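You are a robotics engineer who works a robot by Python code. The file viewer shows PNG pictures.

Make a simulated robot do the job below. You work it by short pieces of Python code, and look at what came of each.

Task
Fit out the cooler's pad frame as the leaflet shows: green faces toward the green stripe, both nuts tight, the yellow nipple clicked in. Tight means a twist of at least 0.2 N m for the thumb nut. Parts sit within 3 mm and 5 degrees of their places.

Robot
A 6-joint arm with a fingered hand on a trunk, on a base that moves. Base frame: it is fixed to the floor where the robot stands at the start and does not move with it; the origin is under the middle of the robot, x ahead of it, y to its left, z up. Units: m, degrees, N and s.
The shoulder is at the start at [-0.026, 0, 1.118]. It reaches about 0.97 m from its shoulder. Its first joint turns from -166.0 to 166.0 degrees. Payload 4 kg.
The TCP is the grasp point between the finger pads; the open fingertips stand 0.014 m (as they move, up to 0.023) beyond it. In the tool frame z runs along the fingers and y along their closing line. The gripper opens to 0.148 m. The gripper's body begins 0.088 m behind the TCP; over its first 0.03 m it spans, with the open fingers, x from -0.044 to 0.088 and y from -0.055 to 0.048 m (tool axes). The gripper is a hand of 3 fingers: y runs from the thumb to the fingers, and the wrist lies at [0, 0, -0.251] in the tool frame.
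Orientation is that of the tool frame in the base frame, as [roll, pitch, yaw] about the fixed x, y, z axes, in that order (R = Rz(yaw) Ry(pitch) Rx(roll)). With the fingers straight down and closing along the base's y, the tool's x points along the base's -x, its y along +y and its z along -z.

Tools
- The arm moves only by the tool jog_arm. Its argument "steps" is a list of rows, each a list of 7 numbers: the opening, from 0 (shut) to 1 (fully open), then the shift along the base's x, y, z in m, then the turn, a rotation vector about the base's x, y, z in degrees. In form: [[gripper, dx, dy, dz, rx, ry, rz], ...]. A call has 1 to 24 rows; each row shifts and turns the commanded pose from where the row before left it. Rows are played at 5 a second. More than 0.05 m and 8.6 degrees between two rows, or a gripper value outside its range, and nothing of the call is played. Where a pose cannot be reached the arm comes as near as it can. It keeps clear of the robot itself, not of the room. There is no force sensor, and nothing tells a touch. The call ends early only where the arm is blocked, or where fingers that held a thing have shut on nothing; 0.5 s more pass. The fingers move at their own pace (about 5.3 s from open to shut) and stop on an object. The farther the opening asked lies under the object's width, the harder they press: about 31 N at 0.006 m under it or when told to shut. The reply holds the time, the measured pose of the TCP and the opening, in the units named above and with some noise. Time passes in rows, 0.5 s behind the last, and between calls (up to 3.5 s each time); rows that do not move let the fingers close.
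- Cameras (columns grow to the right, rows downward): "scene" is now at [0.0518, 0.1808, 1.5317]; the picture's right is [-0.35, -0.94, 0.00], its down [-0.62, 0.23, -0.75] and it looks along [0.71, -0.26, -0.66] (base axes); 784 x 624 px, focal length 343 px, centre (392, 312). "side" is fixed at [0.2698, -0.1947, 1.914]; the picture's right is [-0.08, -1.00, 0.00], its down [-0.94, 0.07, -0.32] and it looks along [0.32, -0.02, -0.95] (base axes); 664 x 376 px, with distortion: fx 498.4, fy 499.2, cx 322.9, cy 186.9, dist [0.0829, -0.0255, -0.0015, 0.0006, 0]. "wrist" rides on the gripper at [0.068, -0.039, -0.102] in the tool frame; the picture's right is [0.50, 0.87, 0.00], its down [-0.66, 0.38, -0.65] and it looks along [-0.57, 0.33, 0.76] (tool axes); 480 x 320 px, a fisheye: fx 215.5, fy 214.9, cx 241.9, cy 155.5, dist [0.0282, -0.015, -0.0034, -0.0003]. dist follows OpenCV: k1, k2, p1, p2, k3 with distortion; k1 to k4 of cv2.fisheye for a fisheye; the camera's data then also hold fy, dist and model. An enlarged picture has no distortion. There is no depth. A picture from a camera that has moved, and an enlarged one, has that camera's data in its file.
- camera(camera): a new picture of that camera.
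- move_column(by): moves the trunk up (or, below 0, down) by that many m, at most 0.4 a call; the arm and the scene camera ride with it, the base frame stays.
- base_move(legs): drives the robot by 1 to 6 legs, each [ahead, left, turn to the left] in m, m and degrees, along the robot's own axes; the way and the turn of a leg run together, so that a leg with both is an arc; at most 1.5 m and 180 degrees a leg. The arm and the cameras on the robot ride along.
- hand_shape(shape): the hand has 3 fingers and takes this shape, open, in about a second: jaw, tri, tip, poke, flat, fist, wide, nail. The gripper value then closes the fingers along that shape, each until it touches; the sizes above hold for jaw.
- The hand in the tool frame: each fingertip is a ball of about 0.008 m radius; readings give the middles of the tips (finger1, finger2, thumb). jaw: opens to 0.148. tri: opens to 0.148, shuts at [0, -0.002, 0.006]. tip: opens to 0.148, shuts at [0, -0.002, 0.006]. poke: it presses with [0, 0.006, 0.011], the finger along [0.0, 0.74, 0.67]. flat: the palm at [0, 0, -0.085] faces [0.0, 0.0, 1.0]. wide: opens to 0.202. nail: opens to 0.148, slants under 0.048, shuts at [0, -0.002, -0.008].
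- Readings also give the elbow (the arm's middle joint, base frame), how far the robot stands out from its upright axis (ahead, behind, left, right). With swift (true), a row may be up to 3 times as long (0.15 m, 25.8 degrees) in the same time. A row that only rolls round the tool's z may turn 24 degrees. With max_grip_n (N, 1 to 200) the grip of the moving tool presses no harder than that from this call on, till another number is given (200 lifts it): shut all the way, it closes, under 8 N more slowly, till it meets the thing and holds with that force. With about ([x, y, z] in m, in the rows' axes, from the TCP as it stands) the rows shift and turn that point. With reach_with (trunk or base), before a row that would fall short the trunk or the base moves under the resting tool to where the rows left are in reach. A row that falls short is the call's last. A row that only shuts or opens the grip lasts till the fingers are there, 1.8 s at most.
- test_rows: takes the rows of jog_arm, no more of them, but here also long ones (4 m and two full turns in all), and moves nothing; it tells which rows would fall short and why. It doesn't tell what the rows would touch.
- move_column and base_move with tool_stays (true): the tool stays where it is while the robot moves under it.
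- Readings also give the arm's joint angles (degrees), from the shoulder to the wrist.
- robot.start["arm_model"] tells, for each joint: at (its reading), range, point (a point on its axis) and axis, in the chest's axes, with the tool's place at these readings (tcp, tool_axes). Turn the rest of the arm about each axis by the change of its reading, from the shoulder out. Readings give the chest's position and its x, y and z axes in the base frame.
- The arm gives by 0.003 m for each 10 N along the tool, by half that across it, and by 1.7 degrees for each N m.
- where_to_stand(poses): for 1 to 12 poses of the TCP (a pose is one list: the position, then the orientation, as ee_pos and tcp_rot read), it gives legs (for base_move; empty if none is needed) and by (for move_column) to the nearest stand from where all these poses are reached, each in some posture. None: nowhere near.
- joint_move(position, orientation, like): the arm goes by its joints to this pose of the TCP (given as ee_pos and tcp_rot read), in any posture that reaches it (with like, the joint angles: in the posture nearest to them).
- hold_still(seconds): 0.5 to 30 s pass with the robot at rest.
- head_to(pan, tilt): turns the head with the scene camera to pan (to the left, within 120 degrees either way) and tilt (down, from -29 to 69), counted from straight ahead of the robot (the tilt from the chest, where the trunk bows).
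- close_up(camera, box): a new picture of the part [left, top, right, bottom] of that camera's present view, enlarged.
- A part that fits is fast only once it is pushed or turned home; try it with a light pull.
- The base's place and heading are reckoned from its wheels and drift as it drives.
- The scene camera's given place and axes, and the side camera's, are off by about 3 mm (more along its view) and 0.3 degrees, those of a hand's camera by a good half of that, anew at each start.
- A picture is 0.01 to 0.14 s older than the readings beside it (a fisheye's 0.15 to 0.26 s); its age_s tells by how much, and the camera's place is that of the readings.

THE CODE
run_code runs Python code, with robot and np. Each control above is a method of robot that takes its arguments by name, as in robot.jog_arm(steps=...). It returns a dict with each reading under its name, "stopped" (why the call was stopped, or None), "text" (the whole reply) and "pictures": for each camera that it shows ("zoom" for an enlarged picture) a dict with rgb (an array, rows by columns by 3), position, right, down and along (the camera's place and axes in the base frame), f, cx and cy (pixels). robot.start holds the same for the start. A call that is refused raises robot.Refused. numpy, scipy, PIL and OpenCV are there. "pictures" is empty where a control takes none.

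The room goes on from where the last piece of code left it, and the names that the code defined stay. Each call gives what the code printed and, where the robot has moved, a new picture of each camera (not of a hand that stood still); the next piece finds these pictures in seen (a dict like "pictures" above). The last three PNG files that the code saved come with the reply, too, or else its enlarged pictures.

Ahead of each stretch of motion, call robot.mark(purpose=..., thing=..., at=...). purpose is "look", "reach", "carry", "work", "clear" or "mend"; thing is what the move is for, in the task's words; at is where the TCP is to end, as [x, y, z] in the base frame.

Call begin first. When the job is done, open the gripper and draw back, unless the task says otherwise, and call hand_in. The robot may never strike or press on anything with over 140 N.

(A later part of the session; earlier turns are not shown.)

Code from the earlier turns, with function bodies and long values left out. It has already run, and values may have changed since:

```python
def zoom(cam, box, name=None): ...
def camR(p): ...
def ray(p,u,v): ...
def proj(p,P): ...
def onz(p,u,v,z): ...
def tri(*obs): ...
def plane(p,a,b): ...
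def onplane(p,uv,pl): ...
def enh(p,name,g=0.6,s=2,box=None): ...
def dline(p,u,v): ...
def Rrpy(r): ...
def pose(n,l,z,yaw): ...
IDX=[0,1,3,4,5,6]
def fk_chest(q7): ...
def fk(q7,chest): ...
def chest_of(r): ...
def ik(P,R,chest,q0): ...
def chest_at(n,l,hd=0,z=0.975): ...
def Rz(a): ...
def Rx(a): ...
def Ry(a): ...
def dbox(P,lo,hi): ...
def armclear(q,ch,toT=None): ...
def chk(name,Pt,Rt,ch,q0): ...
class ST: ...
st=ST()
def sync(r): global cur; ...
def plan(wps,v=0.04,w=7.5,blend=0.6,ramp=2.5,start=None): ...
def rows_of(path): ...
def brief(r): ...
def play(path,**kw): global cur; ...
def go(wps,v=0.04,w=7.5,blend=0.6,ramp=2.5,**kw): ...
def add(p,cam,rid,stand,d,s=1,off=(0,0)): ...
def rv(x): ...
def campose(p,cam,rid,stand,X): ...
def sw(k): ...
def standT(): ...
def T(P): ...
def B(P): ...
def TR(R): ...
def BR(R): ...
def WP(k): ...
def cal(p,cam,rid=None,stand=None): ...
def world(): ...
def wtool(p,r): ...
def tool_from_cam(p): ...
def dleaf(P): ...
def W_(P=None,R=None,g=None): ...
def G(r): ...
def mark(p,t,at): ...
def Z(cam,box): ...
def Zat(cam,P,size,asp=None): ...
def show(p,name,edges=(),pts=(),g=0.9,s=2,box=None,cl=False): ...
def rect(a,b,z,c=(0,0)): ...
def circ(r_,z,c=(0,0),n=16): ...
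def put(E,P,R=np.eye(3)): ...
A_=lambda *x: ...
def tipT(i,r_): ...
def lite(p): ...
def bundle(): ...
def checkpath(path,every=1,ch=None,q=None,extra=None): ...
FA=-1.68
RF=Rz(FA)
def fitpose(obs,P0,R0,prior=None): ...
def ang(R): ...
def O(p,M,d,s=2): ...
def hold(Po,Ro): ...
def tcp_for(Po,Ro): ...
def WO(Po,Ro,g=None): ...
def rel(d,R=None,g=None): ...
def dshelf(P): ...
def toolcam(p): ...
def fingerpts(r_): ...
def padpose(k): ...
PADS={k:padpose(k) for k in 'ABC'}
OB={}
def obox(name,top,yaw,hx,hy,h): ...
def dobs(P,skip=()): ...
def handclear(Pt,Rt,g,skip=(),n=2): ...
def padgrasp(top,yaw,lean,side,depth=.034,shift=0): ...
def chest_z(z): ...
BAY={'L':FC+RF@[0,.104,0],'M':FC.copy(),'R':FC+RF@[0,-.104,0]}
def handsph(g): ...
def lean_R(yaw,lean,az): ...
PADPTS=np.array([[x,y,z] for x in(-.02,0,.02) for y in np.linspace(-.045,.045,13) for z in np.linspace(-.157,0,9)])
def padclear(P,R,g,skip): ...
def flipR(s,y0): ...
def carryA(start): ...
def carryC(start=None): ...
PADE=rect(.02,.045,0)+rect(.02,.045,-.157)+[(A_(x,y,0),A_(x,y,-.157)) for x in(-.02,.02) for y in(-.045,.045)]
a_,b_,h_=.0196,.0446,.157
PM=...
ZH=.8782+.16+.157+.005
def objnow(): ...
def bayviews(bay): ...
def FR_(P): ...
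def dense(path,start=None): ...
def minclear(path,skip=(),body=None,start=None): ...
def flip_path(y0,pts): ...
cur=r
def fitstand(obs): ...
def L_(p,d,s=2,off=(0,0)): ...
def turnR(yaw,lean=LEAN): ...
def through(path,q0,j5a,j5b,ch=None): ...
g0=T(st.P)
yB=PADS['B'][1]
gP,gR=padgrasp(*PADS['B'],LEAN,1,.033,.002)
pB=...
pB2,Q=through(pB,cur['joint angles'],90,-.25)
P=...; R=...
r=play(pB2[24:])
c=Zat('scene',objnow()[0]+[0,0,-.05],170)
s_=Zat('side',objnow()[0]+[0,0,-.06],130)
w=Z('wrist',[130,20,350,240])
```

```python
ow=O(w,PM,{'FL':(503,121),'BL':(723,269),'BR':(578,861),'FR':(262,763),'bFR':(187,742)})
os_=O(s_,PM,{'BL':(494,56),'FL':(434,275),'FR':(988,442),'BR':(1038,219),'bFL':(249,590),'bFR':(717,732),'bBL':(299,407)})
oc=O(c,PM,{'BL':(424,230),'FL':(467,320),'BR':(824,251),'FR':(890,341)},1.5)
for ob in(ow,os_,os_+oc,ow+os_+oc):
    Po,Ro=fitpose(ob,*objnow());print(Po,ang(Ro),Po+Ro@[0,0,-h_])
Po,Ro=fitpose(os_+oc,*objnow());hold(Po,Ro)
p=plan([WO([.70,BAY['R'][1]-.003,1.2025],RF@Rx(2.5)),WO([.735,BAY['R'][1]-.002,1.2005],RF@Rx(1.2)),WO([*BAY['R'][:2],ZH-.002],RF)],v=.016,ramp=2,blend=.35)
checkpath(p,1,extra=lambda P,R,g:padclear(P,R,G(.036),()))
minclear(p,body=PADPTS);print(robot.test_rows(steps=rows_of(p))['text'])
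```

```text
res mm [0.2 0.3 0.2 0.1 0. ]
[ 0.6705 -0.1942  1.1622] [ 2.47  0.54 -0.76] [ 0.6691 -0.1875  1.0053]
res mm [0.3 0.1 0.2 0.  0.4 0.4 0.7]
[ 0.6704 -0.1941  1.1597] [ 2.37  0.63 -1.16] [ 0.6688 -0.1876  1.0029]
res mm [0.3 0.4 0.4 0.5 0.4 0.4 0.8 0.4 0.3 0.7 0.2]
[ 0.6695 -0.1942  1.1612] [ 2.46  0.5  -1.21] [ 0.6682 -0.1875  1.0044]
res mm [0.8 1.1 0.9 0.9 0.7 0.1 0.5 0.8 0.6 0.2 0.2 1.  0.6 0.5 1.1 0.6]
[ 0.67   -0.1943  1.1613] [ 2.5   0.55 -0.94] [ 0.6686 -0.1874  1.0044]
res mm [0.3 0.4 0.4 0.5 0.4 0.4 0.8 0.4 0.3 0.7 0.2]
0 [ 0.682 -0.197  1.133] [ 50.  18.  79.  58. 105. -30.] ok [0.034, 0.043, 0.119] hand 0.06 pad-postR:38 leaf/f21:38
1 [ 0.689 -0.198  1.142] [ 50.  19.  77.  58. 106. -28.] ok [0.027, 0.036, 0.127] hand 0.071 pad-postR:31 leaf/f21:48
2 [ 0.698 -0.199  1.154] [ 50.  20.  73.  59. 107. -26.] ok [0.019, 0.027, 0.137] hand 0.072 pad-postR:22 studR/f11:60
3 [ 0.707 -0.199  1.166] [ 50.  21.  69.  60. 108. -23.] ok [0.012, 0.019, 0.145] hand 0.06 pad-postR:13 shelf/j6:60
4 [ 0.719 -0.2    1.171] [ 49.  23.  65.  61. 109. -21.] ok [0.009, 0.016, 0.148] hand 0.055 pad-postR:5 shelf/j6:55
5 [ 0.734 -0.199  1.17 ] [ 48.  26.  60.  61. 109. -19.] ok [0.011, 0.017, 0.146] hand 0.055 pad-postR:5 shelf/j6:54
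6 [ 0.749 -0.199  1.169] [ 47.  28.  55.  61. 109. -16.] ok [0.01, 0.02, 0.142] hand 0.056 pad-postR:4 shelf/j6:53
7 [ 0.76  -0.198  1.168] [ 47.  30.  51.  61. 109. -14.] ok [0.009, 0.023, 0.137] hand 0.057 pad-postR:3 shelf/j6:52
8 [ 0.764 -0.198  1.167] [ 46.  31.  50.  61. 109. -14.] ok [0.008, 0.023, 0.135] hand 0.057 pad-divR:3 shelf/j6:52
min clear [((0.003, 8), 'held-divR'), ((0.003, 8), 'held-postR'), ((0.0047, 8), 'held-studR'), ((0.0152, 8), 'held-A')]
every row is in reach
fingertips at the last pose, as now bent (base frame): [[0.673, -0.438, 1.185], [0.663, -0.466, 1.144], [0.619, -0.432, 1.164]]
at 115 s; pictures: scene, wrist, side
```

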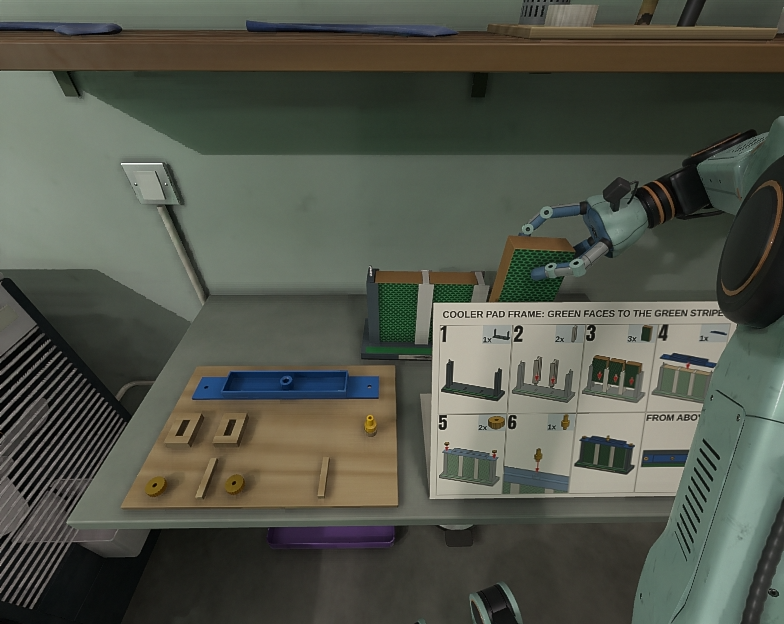

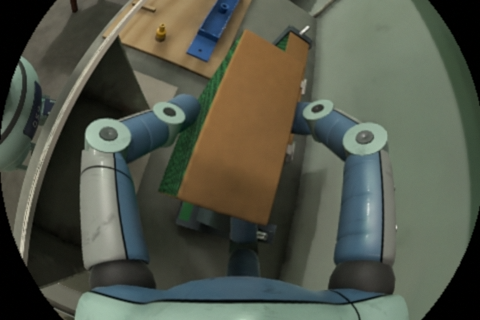

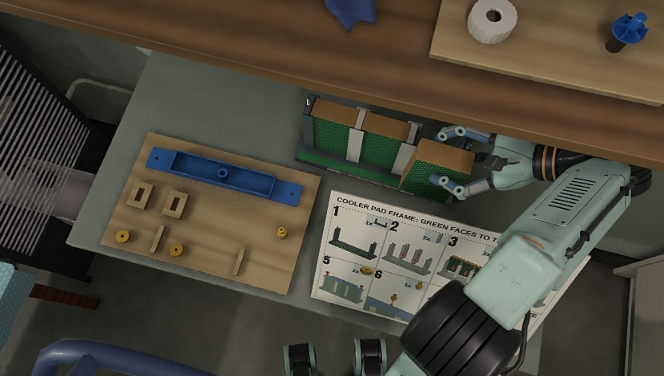

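```python
p=plan([WO([.70,BAY['R'][1]-.003,1.203],RF@Rx(2.5)),WO([.735,BAY['R'][1]-.002,1.2015],RF@Rx(1.2)),WO([*BAY['R'][:2],ZH-.001],RF)],v=.016,ramp=2,blend=.35)
r=play(p)
s_,c=bayviews('R')
w=Z('wrist',[125,110,235,230]);show(w,'z3.png',g=.6)
```

```text
t 117.0 stopped None T [ 0.7638 -0.1983  1.1684] err mm [-0.2 -0.3  0.2] rot err [0.05 0.03 0.38] w 0.0508 q [46.5, 31.6, 0.0, 49.2, 60.7, 109.8, -13.5] chest [0.0863, -0.2308, 1.0109]
at 117 s; pictures: scene, wrist, side, z1.png, z2.png, z3.png
```

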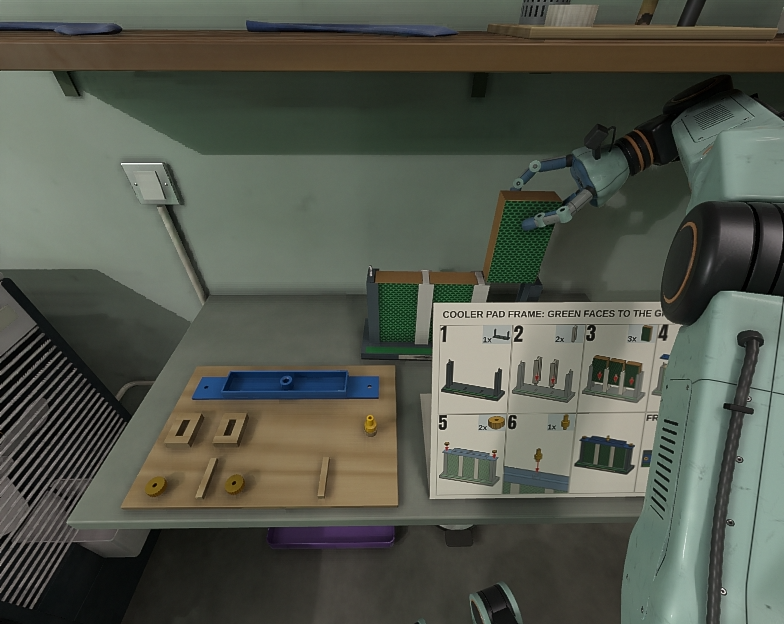

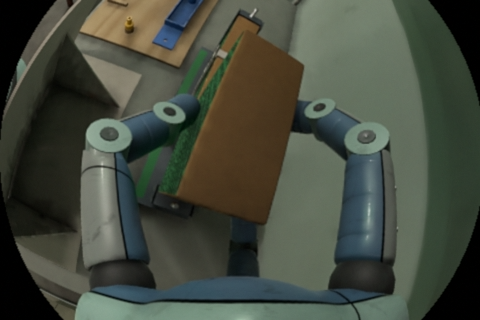

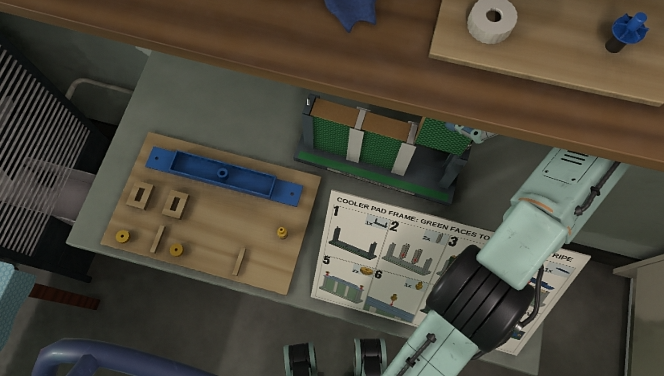

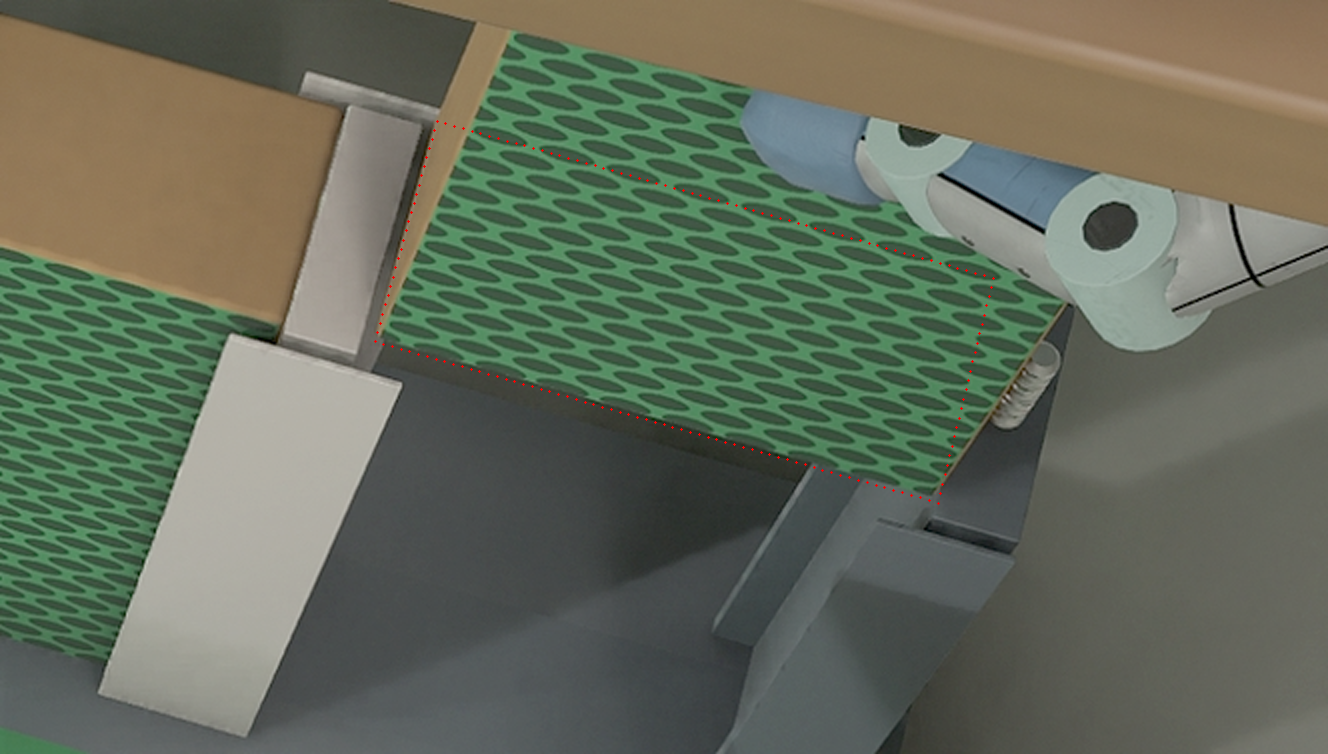

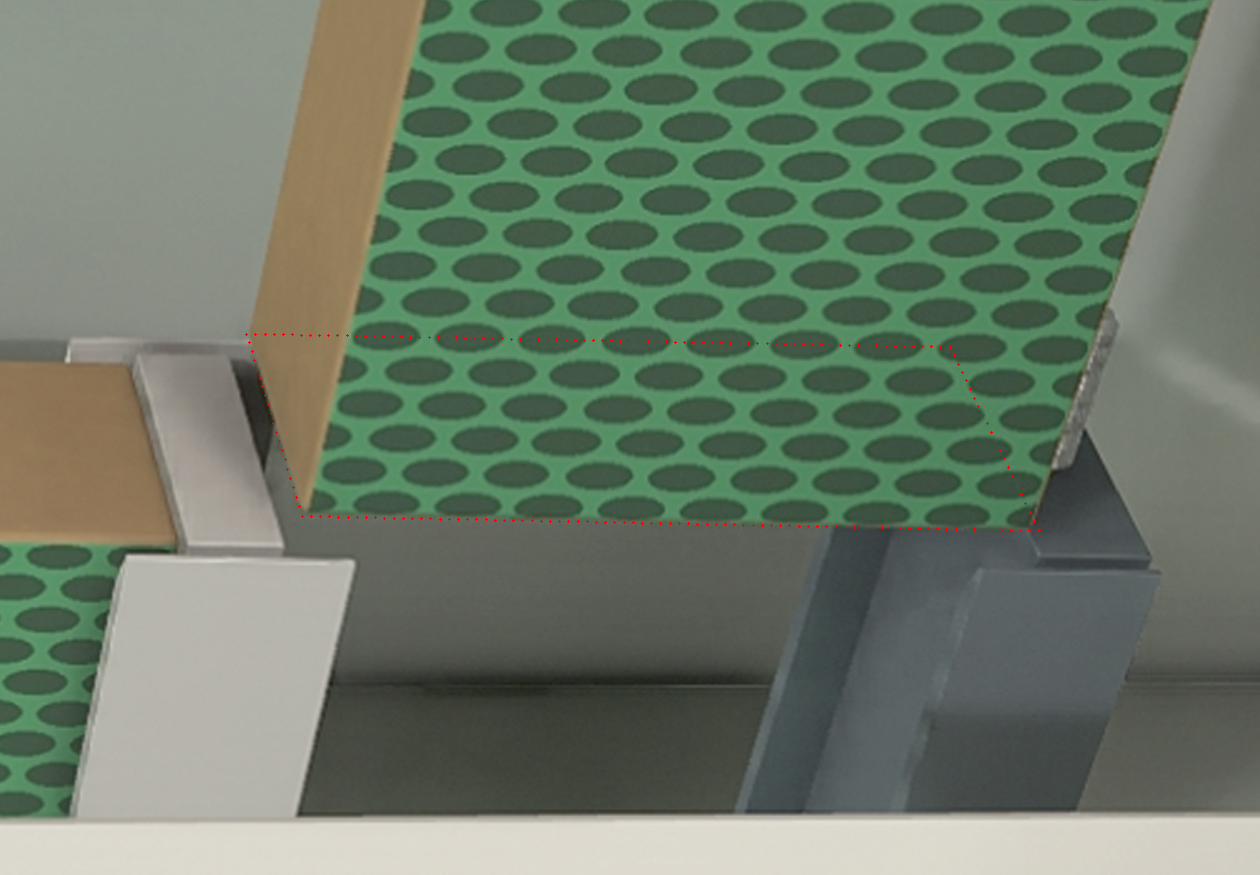

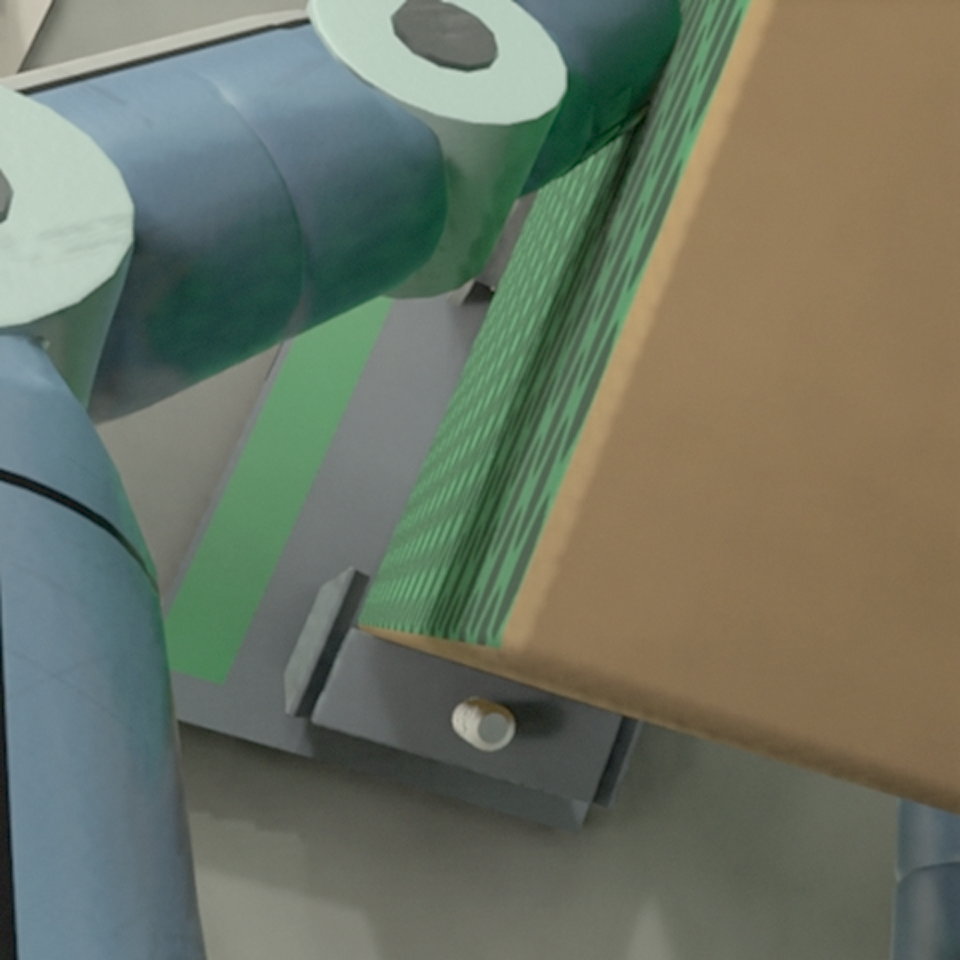

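```python
import inspect
print(T(st.P), st.g, cur.get('joints', None) if isinstance(cur,dict) else None)
print([k for k in cur.keys()])
```

```text
[ 0.764  -0.1979  1.1682] 0.34459459459459446 None
['stopped', 'text', 'time', 'ee_pos', 'tcp_rot', 'grip_width', 'shape', 'fingertips', 'joint angles', 'elbow', "joints allow a turn about the tool's z of", 'trunk travel left (down, up)', 'robot x, y, heading', 'stands out', 'chest position', 'chest axes', 'head pan, tilt', 'pictures']
at 117 s; pictures: none, as the robot has not moved
```

```python
mark('work','last pad',T(st.P)+[0,.0012,-.1635])
go([rel([0,.0012,-.001]),rel([0,.0012,-.014])],v=.004,ramp=1,blend=.2)
bayviews('R');print(T(st.P),T(np.array(cur['ee_pos'])))
```

```text
t 118.4 stopped None T [ 0.7632 -0.1953  1.1572] err mm [-0.8  1.5  3. ] rot err [0.25 0.02 0.28] w 0.0508 q [46.1, 31.0, 0.0, 52.4, 60.1, 108.1, -15.6] chest [0.0863, -0.2309, 1.0109]
[ 0.764  -0.1967  1.1542] [ 0.7632 -0.1953  1.1572]
at 118 s; pictures: scene, wrist, side, z1.png, z2.png
```

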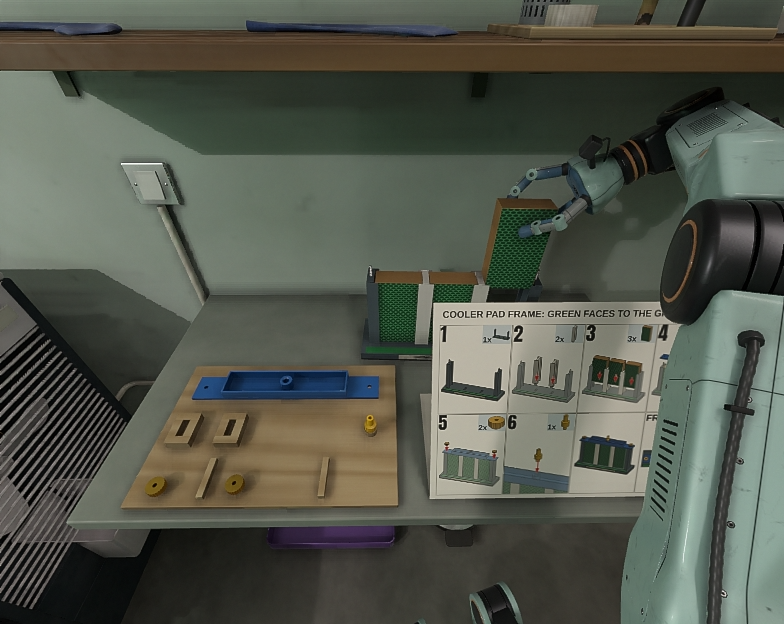

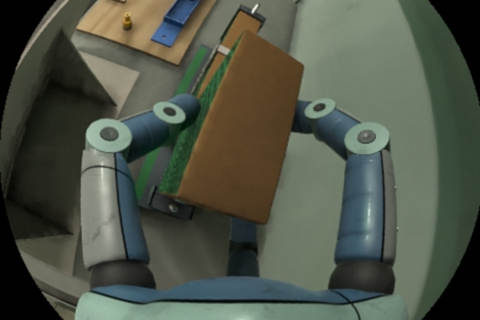

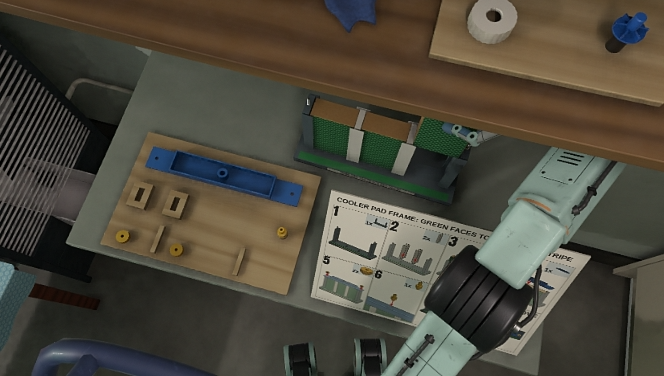

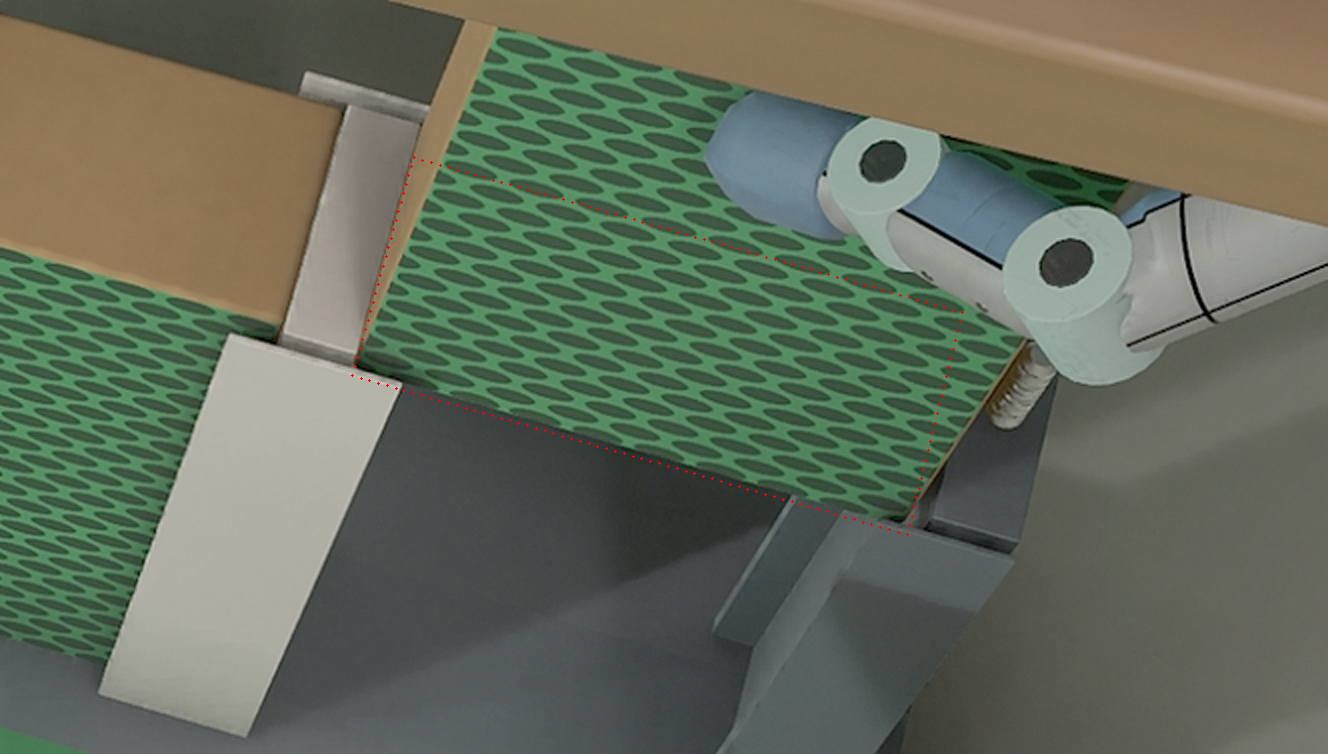

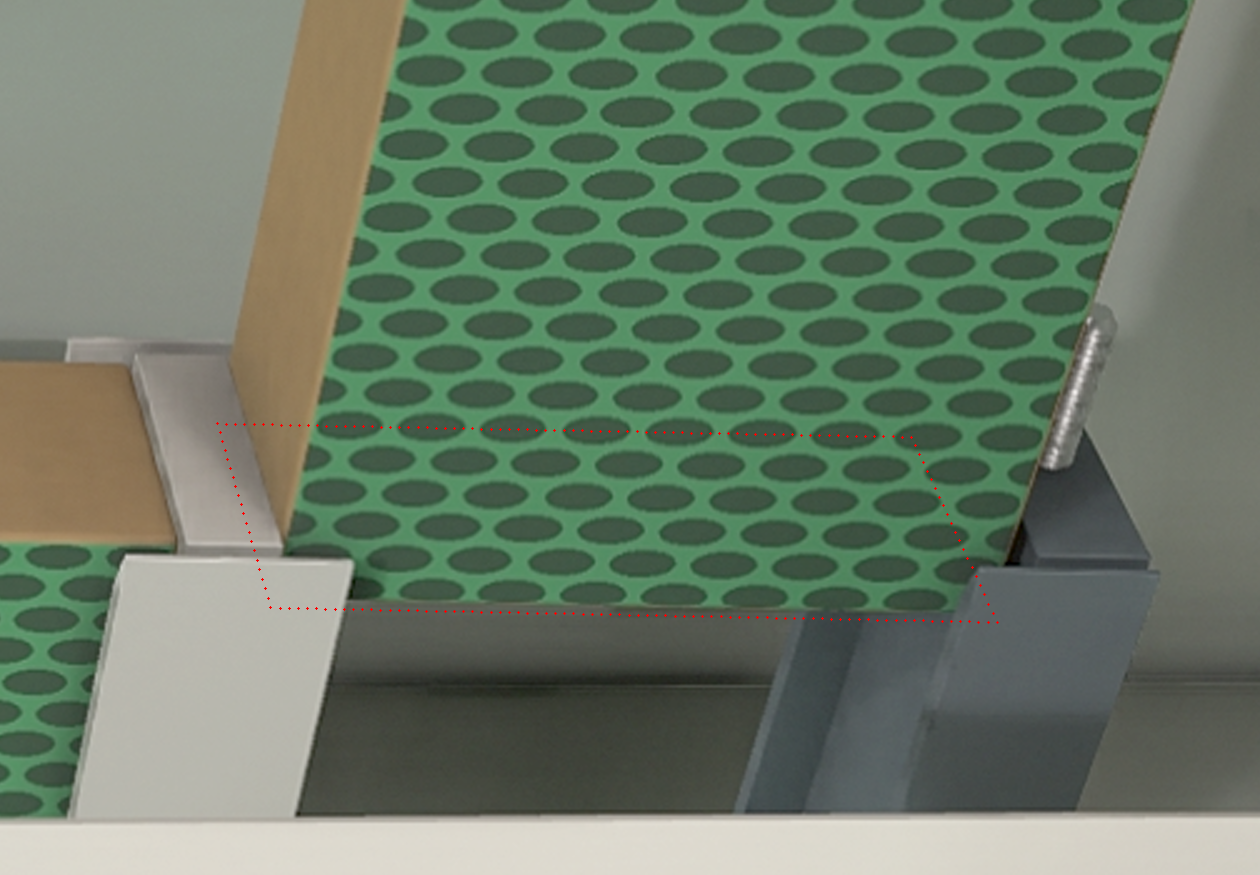

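```python
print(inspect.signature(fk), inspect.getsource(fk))
r=robot.camera(camera='wrist');print(r.keys())
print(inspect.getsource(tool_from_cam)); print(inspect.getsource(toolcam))
Ps=[]
for i in range(5):
    p=robot.camera(camera='wrist')['pictures']['wrist']
    a=tool_from_cam(p);Ps.append(a[0])
print(np.array(Ps), T(st.P))
```

```text
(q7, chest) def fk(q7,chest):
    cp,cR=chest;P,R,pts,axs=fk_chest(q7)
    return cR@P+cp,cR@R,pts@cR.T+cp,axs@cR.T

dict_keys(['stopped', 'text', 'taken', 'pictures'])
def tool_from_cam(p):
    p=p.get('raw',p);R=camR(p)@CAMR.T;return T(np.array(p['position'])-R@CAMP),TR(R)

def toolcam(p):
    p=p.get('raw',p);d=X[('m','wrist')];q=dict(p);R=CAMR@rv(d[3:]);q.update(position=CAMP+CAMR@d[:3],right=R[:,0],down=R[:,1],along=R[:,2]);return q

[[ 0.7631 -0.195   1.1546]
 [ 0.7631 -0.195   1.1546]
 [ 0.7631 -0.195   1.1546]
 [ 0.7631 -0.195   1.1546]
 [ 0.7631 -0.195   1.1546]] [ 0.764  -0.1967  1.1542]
at 118 s; pictures: none, as the robot has not moved
```

```python
print(objnow()[0], BAY['R'])
path=plan([rel([0,0,-.1495])],v=.012,ramp=4)
print(len(path))
print(minclear(path)); checkpath(path)
```

```text
[ 0.7533 -0.1926  1.1852] [ 0.7533 -0.1938  0.8782]
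17
min clear [((0.0029, 9), 'postR'), ((0.0109, 16), 'studR'), ((0.0114, 13), 'divR'), ((0.0328, 14), 'A')]
0.0029
0 [ 0.764 -0.197  1.153] [ 46.  31.  53.  60. 108. -16.] ok [0.023, 0.031, 0.13] hand 0.071 
1 [ 0.764 -0.197  1.148] [ 46.  31.  54.  60. 107. -17.] ok [0.027, 0.034, 0.128] hand 0.076 
2 [ 0.764 -0.197  1.141] [ 46.  31.  55.  59. 106. -18.] ok [0.031, 0.037, 0.125] hand 0.083 
3 [ 0.764 -0.197  1.131] [ 46.  31.  57.  59. 105. -19.] ok [0.036, 0.042, 0.121] hand 0.093 
4 [ 0.764 -0.197  1.119] [ 46.  31.  59.  59. 104. -21.] ok [0.042, 0.048, 0.115] hand 0.105 
5 [ 0.764 -0.197  1.108] [ 45.  31.  61.  58. 103. -22.] ok [0.047, 0.054, 0.109] hand 0.116 
6 [ 0.764 -0.197  1.096] [ 45.  31.  62.  58. 102. -24.] ok [0.053, 0.06, 0.103] hand 0.12 
7 [ 0.764 -0.197  1.085] [ 45.  31.  64.  58. 101. -25.] ok [0.058, 0.066, 0.097] hand 0.118 
8 [ 0.764 -0.197  1.073] [ 45.  31.  65.  57. 100. -27.] ok [0.063, 0.071, 0.09] hand 0.117 
9 [ 0.764 -0.197  1.062] [ 45.  32.  67.  57.  99. -28.] ok [0.068, 0.076, 0.084] hand 0.116 
10 [ 0.764 -0.197  1.05 ] [ 45.  32.  68.  57.  98. -29.] ok [0.073, 0.082, 0.078] hand 0.116 
11 [ 0.764 -0.197  1.039] [ 45.  32.  69.  57.  97. -30.] ok [0.078, 0.087, 0.071] hand 0.112 
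12 [ 0.764 -0.197  1.027] [ 44.  33.  70.  57.  96. -32.] ok [0.083, 0.091, 0.065] hand 0.108 
13 [ 0.764 -0.197  1.017] [ 44.  33.  71.  57.  95. -33.] ok [0.086, 0.095, 0.059] hand 0.106 
14 [ 0.764 -0.197  1.01 ] [ 44.  34.  71.  57.  95. -33.] ok [0.089, 0.098, 0.056] hand 0.105 
15 [ 0.764 -0.197  1.006] [ 44.  34.  72.  57.  94. -34.] ok [0.09, 0.1, 0.053] hand 0.105 
16 [ 0.764 -0.197  1.005] [ 44.  34.  72.  57.  94. -34.] ok [0.091, 0.1, 0.053] hand 0.105
at 118 s; pictures: none, as the robot has not moved
```

```python
play(path)
s_,c=bayviews('R')
print(tool_from_cam(robot.camera(camera='wrist')['pictures']['wrist'])[0],T(st.P))
```

```text
t 121.9 stopped None T [ 0.765  -0.1967  1.0061] err mm [ 1.1 -0.   1.4] rot err [-0.24  0.38  0.17] w 0.051 q [44.0, 34.3, 0.0, 70.9, 56.2, 94.8, -33.2] chest [0.0863, -0.2308, 1.0109]
[ 0.7633 -0.1963  1.0042] [ 0.764  -0.1967  1.0047]
at 122 s; pictures: scene, wrist, side, z1.png, z2.png
```

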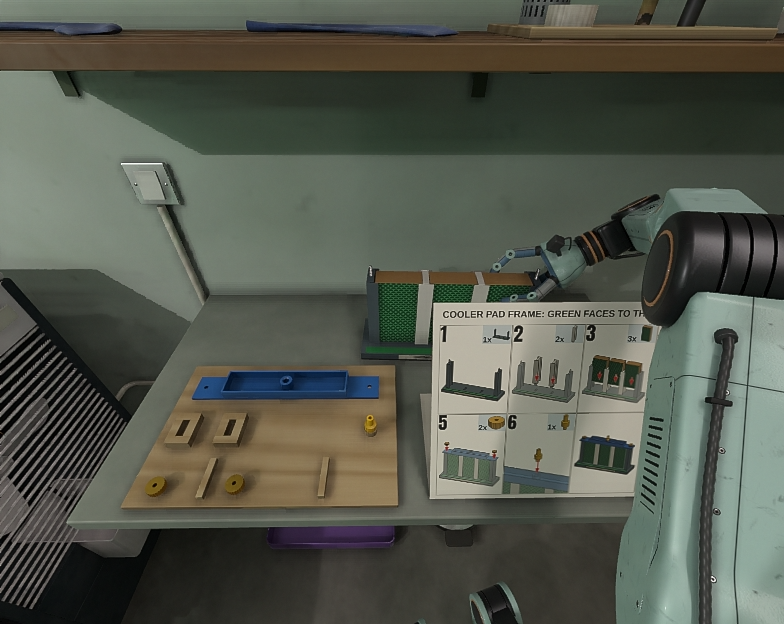

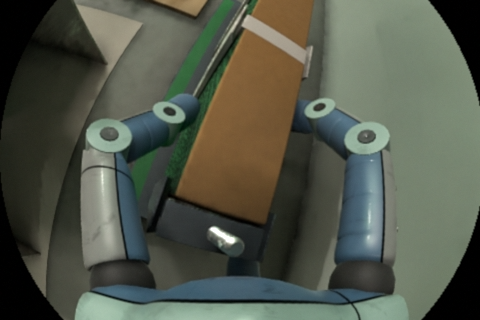

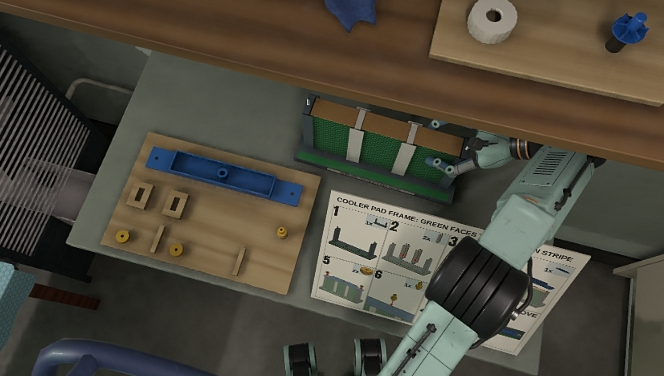

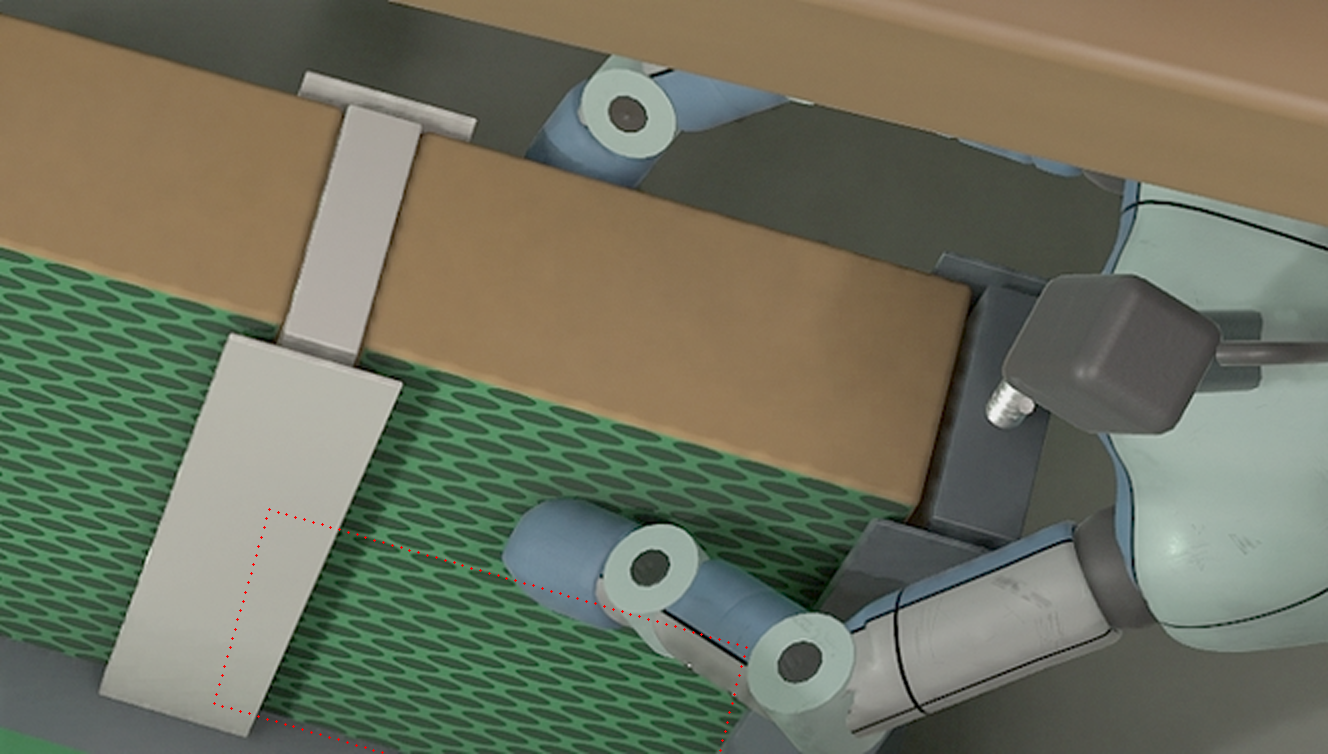

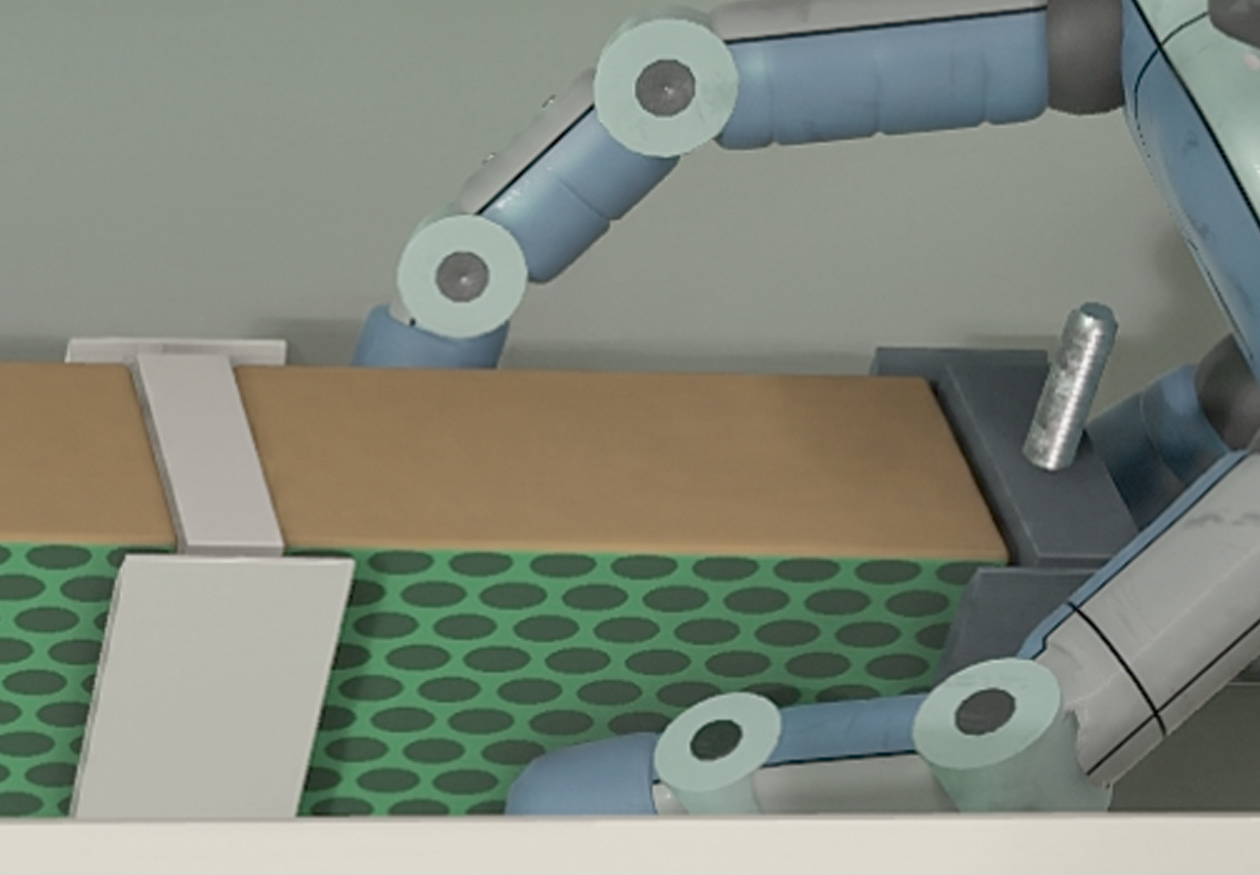

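```python
obox('B',BAY['R']+[0,0,.157],FA,.02,.045,.157)
nS=Zat('scene',np.array([.533,.061,.895]),60);nD=Zat('side',np.array([.533,.061,.895]),60)
tS=Zat('scene',np.array([.623,.226,.885]),200)
show(nS,'z1.png',g=.7,s=1.5);show(nD,'z2.png',g=.7,s=1.5);show(tS,'z3.png',g=.7,s=2)
print(nS['rgb'].shape,nD['rgb'].shape,tS['rgb'].shape)
```

```text
(624, 784, 3) (377, 664, 3) (624, 784, 3)
at 122 s; pictures: z1.png, z2.png, z3.png
```

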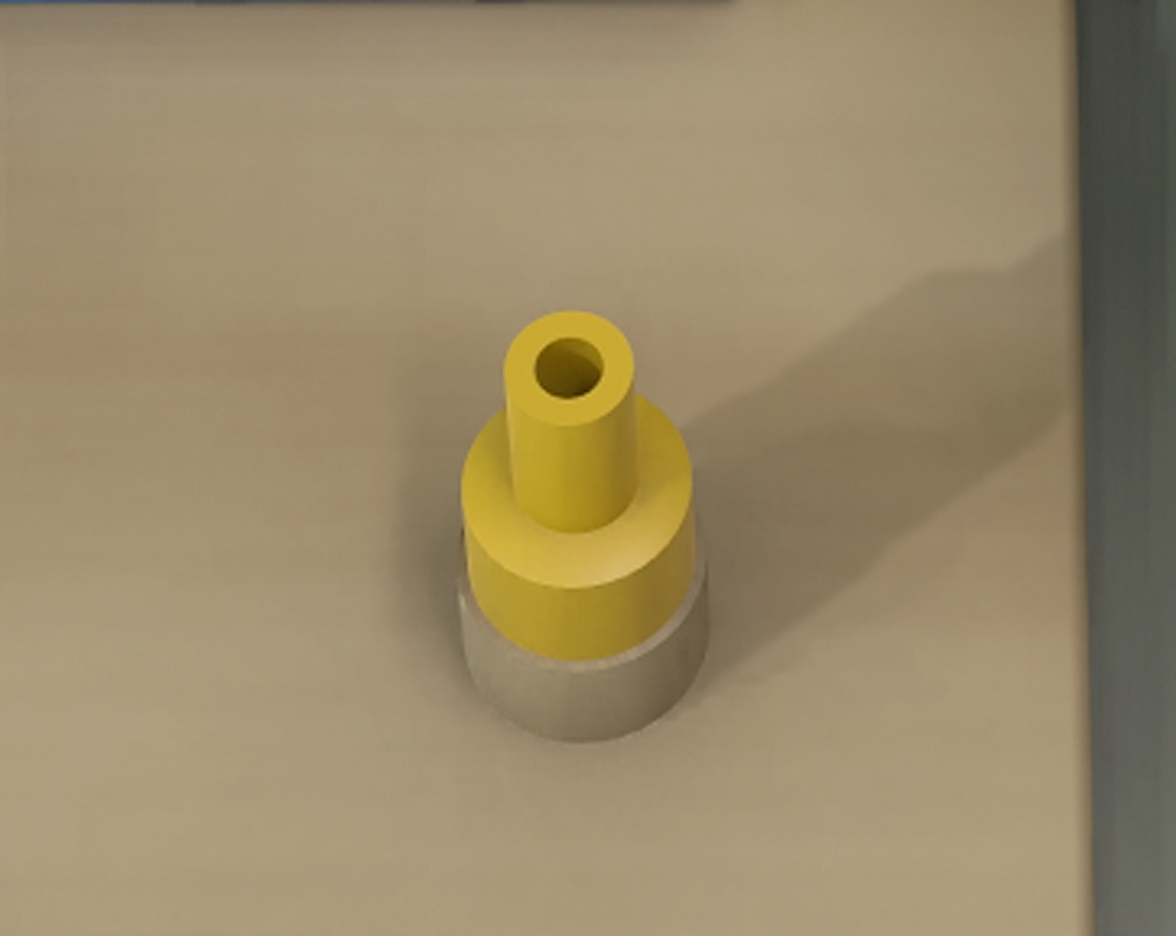

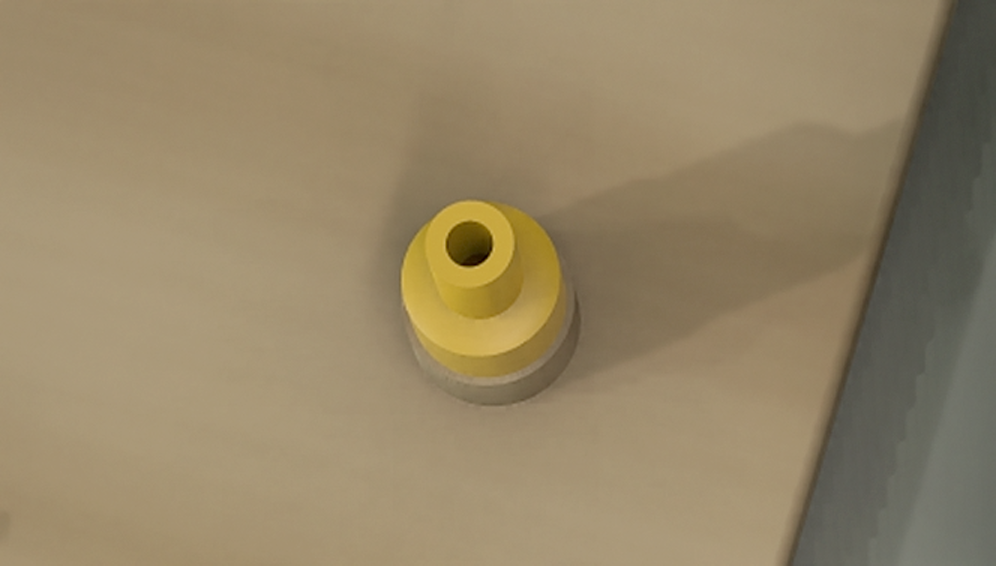

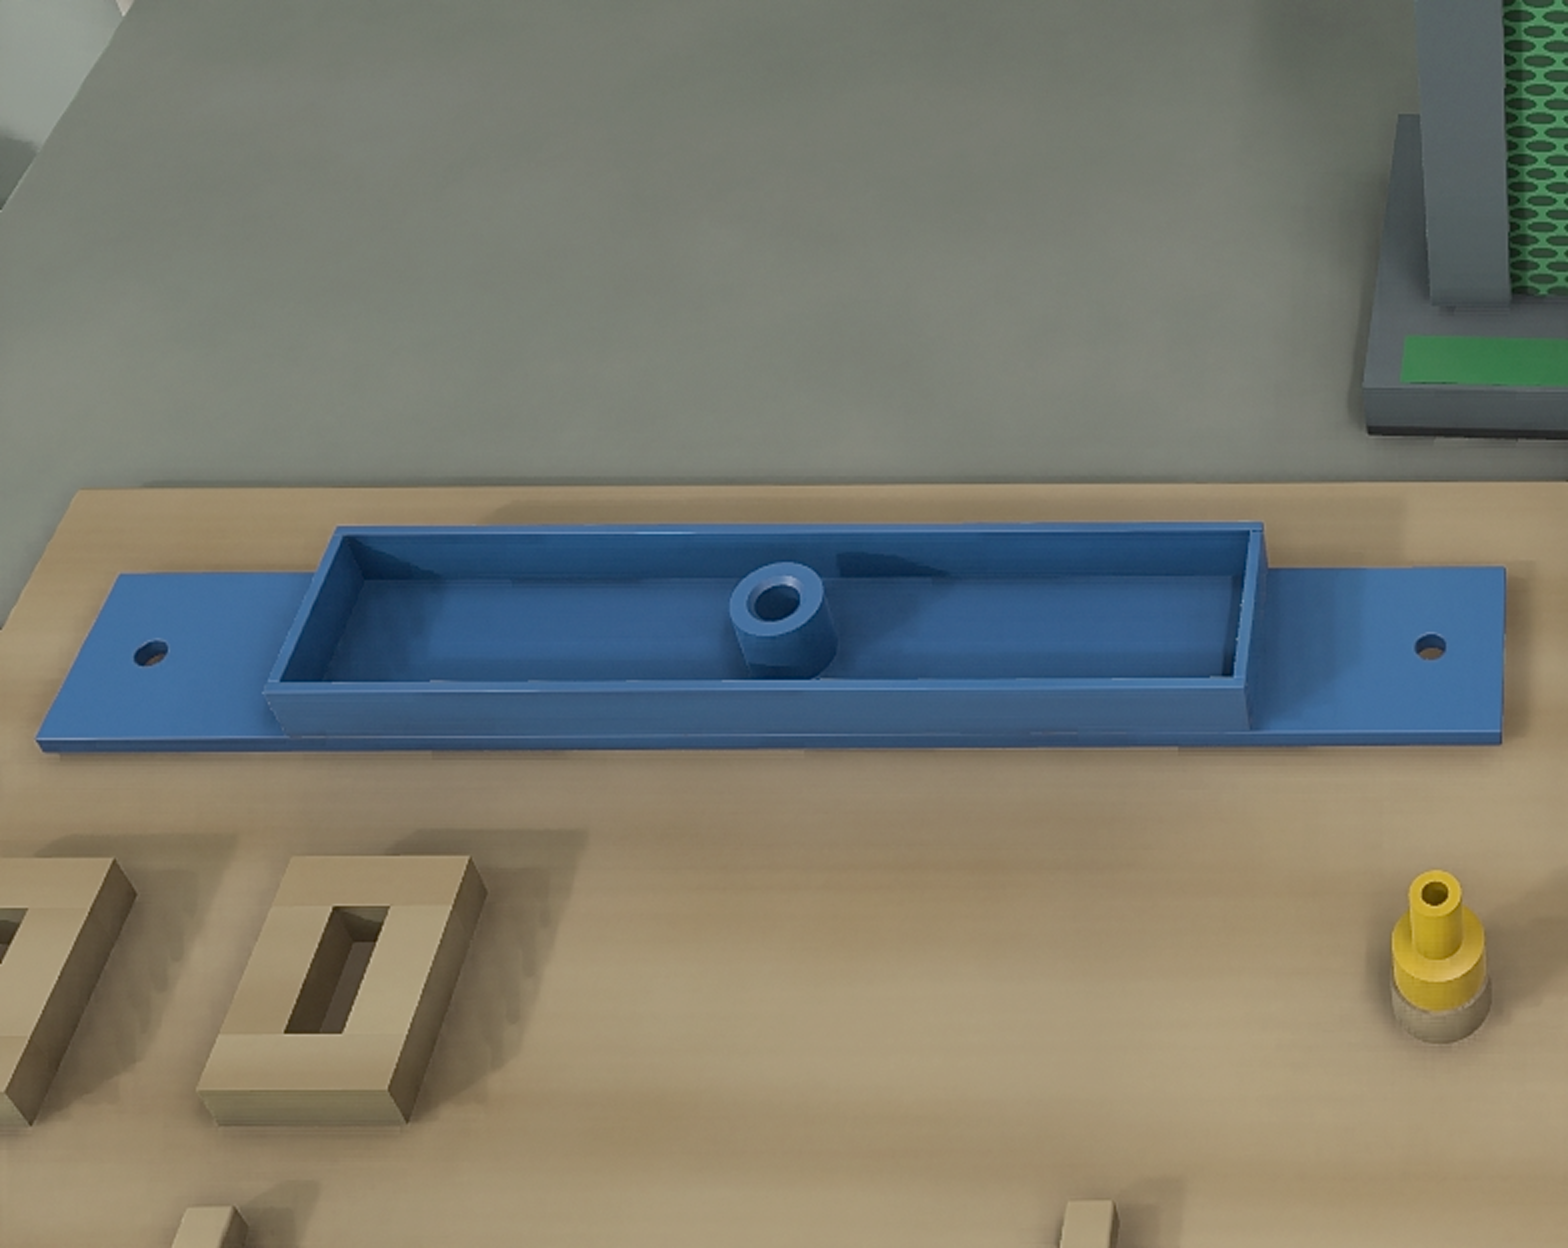

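```python
NT=tri((nS,569.3/1.5,367.7/1.5),(nD,469.5/1.5,244/1.5));print('nipple top',NT)
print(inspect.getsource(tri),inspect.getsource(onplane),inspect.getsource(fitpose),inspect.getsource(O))
tD=Zat('side',np.array([.623,.226,.885]),180);show(tD,'z1.png',g=.7,s=2.3)
a=Z('scene',[432,410,582,500]);show(a,'z2.png',g=.9,s=2)
uS=Zat('scene',(WP('nut1')+WP('nut2'))/2,115);show(uS,'z3.png',g=.7,s=2,box=(0,200,784,420))
```

```text
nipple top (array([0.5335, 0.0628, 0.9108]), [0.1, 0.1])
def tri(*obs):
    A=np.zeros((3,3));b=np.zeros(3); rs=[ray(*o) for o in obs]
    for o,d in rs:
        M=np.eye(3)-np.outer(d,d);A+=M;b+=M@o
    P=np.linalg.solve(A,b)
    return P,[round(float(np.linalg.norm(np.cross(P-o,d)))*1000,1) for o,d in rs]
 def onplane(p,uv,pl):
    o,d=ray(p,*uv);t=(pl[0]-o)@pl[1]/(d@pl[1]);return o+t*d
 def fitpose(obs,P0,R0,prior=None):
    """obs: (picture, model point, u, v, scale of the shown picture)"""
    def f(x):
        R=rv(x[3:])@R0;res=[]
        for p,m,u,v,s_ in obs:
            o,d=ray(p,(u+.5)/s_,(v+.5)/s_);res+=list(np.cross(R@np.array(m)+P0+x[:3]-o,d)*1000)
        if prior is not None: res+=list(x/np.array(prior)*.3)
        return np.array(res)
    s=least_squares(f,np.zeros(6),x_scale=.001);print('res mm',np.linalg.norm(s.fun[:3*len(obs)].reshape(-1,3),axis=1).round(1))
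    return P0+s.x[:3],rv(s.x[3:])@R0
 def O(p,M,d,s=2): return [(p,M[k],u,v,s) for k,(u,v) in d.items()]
at 122 s; pictures: z1.png, z2.png, z3.png
```

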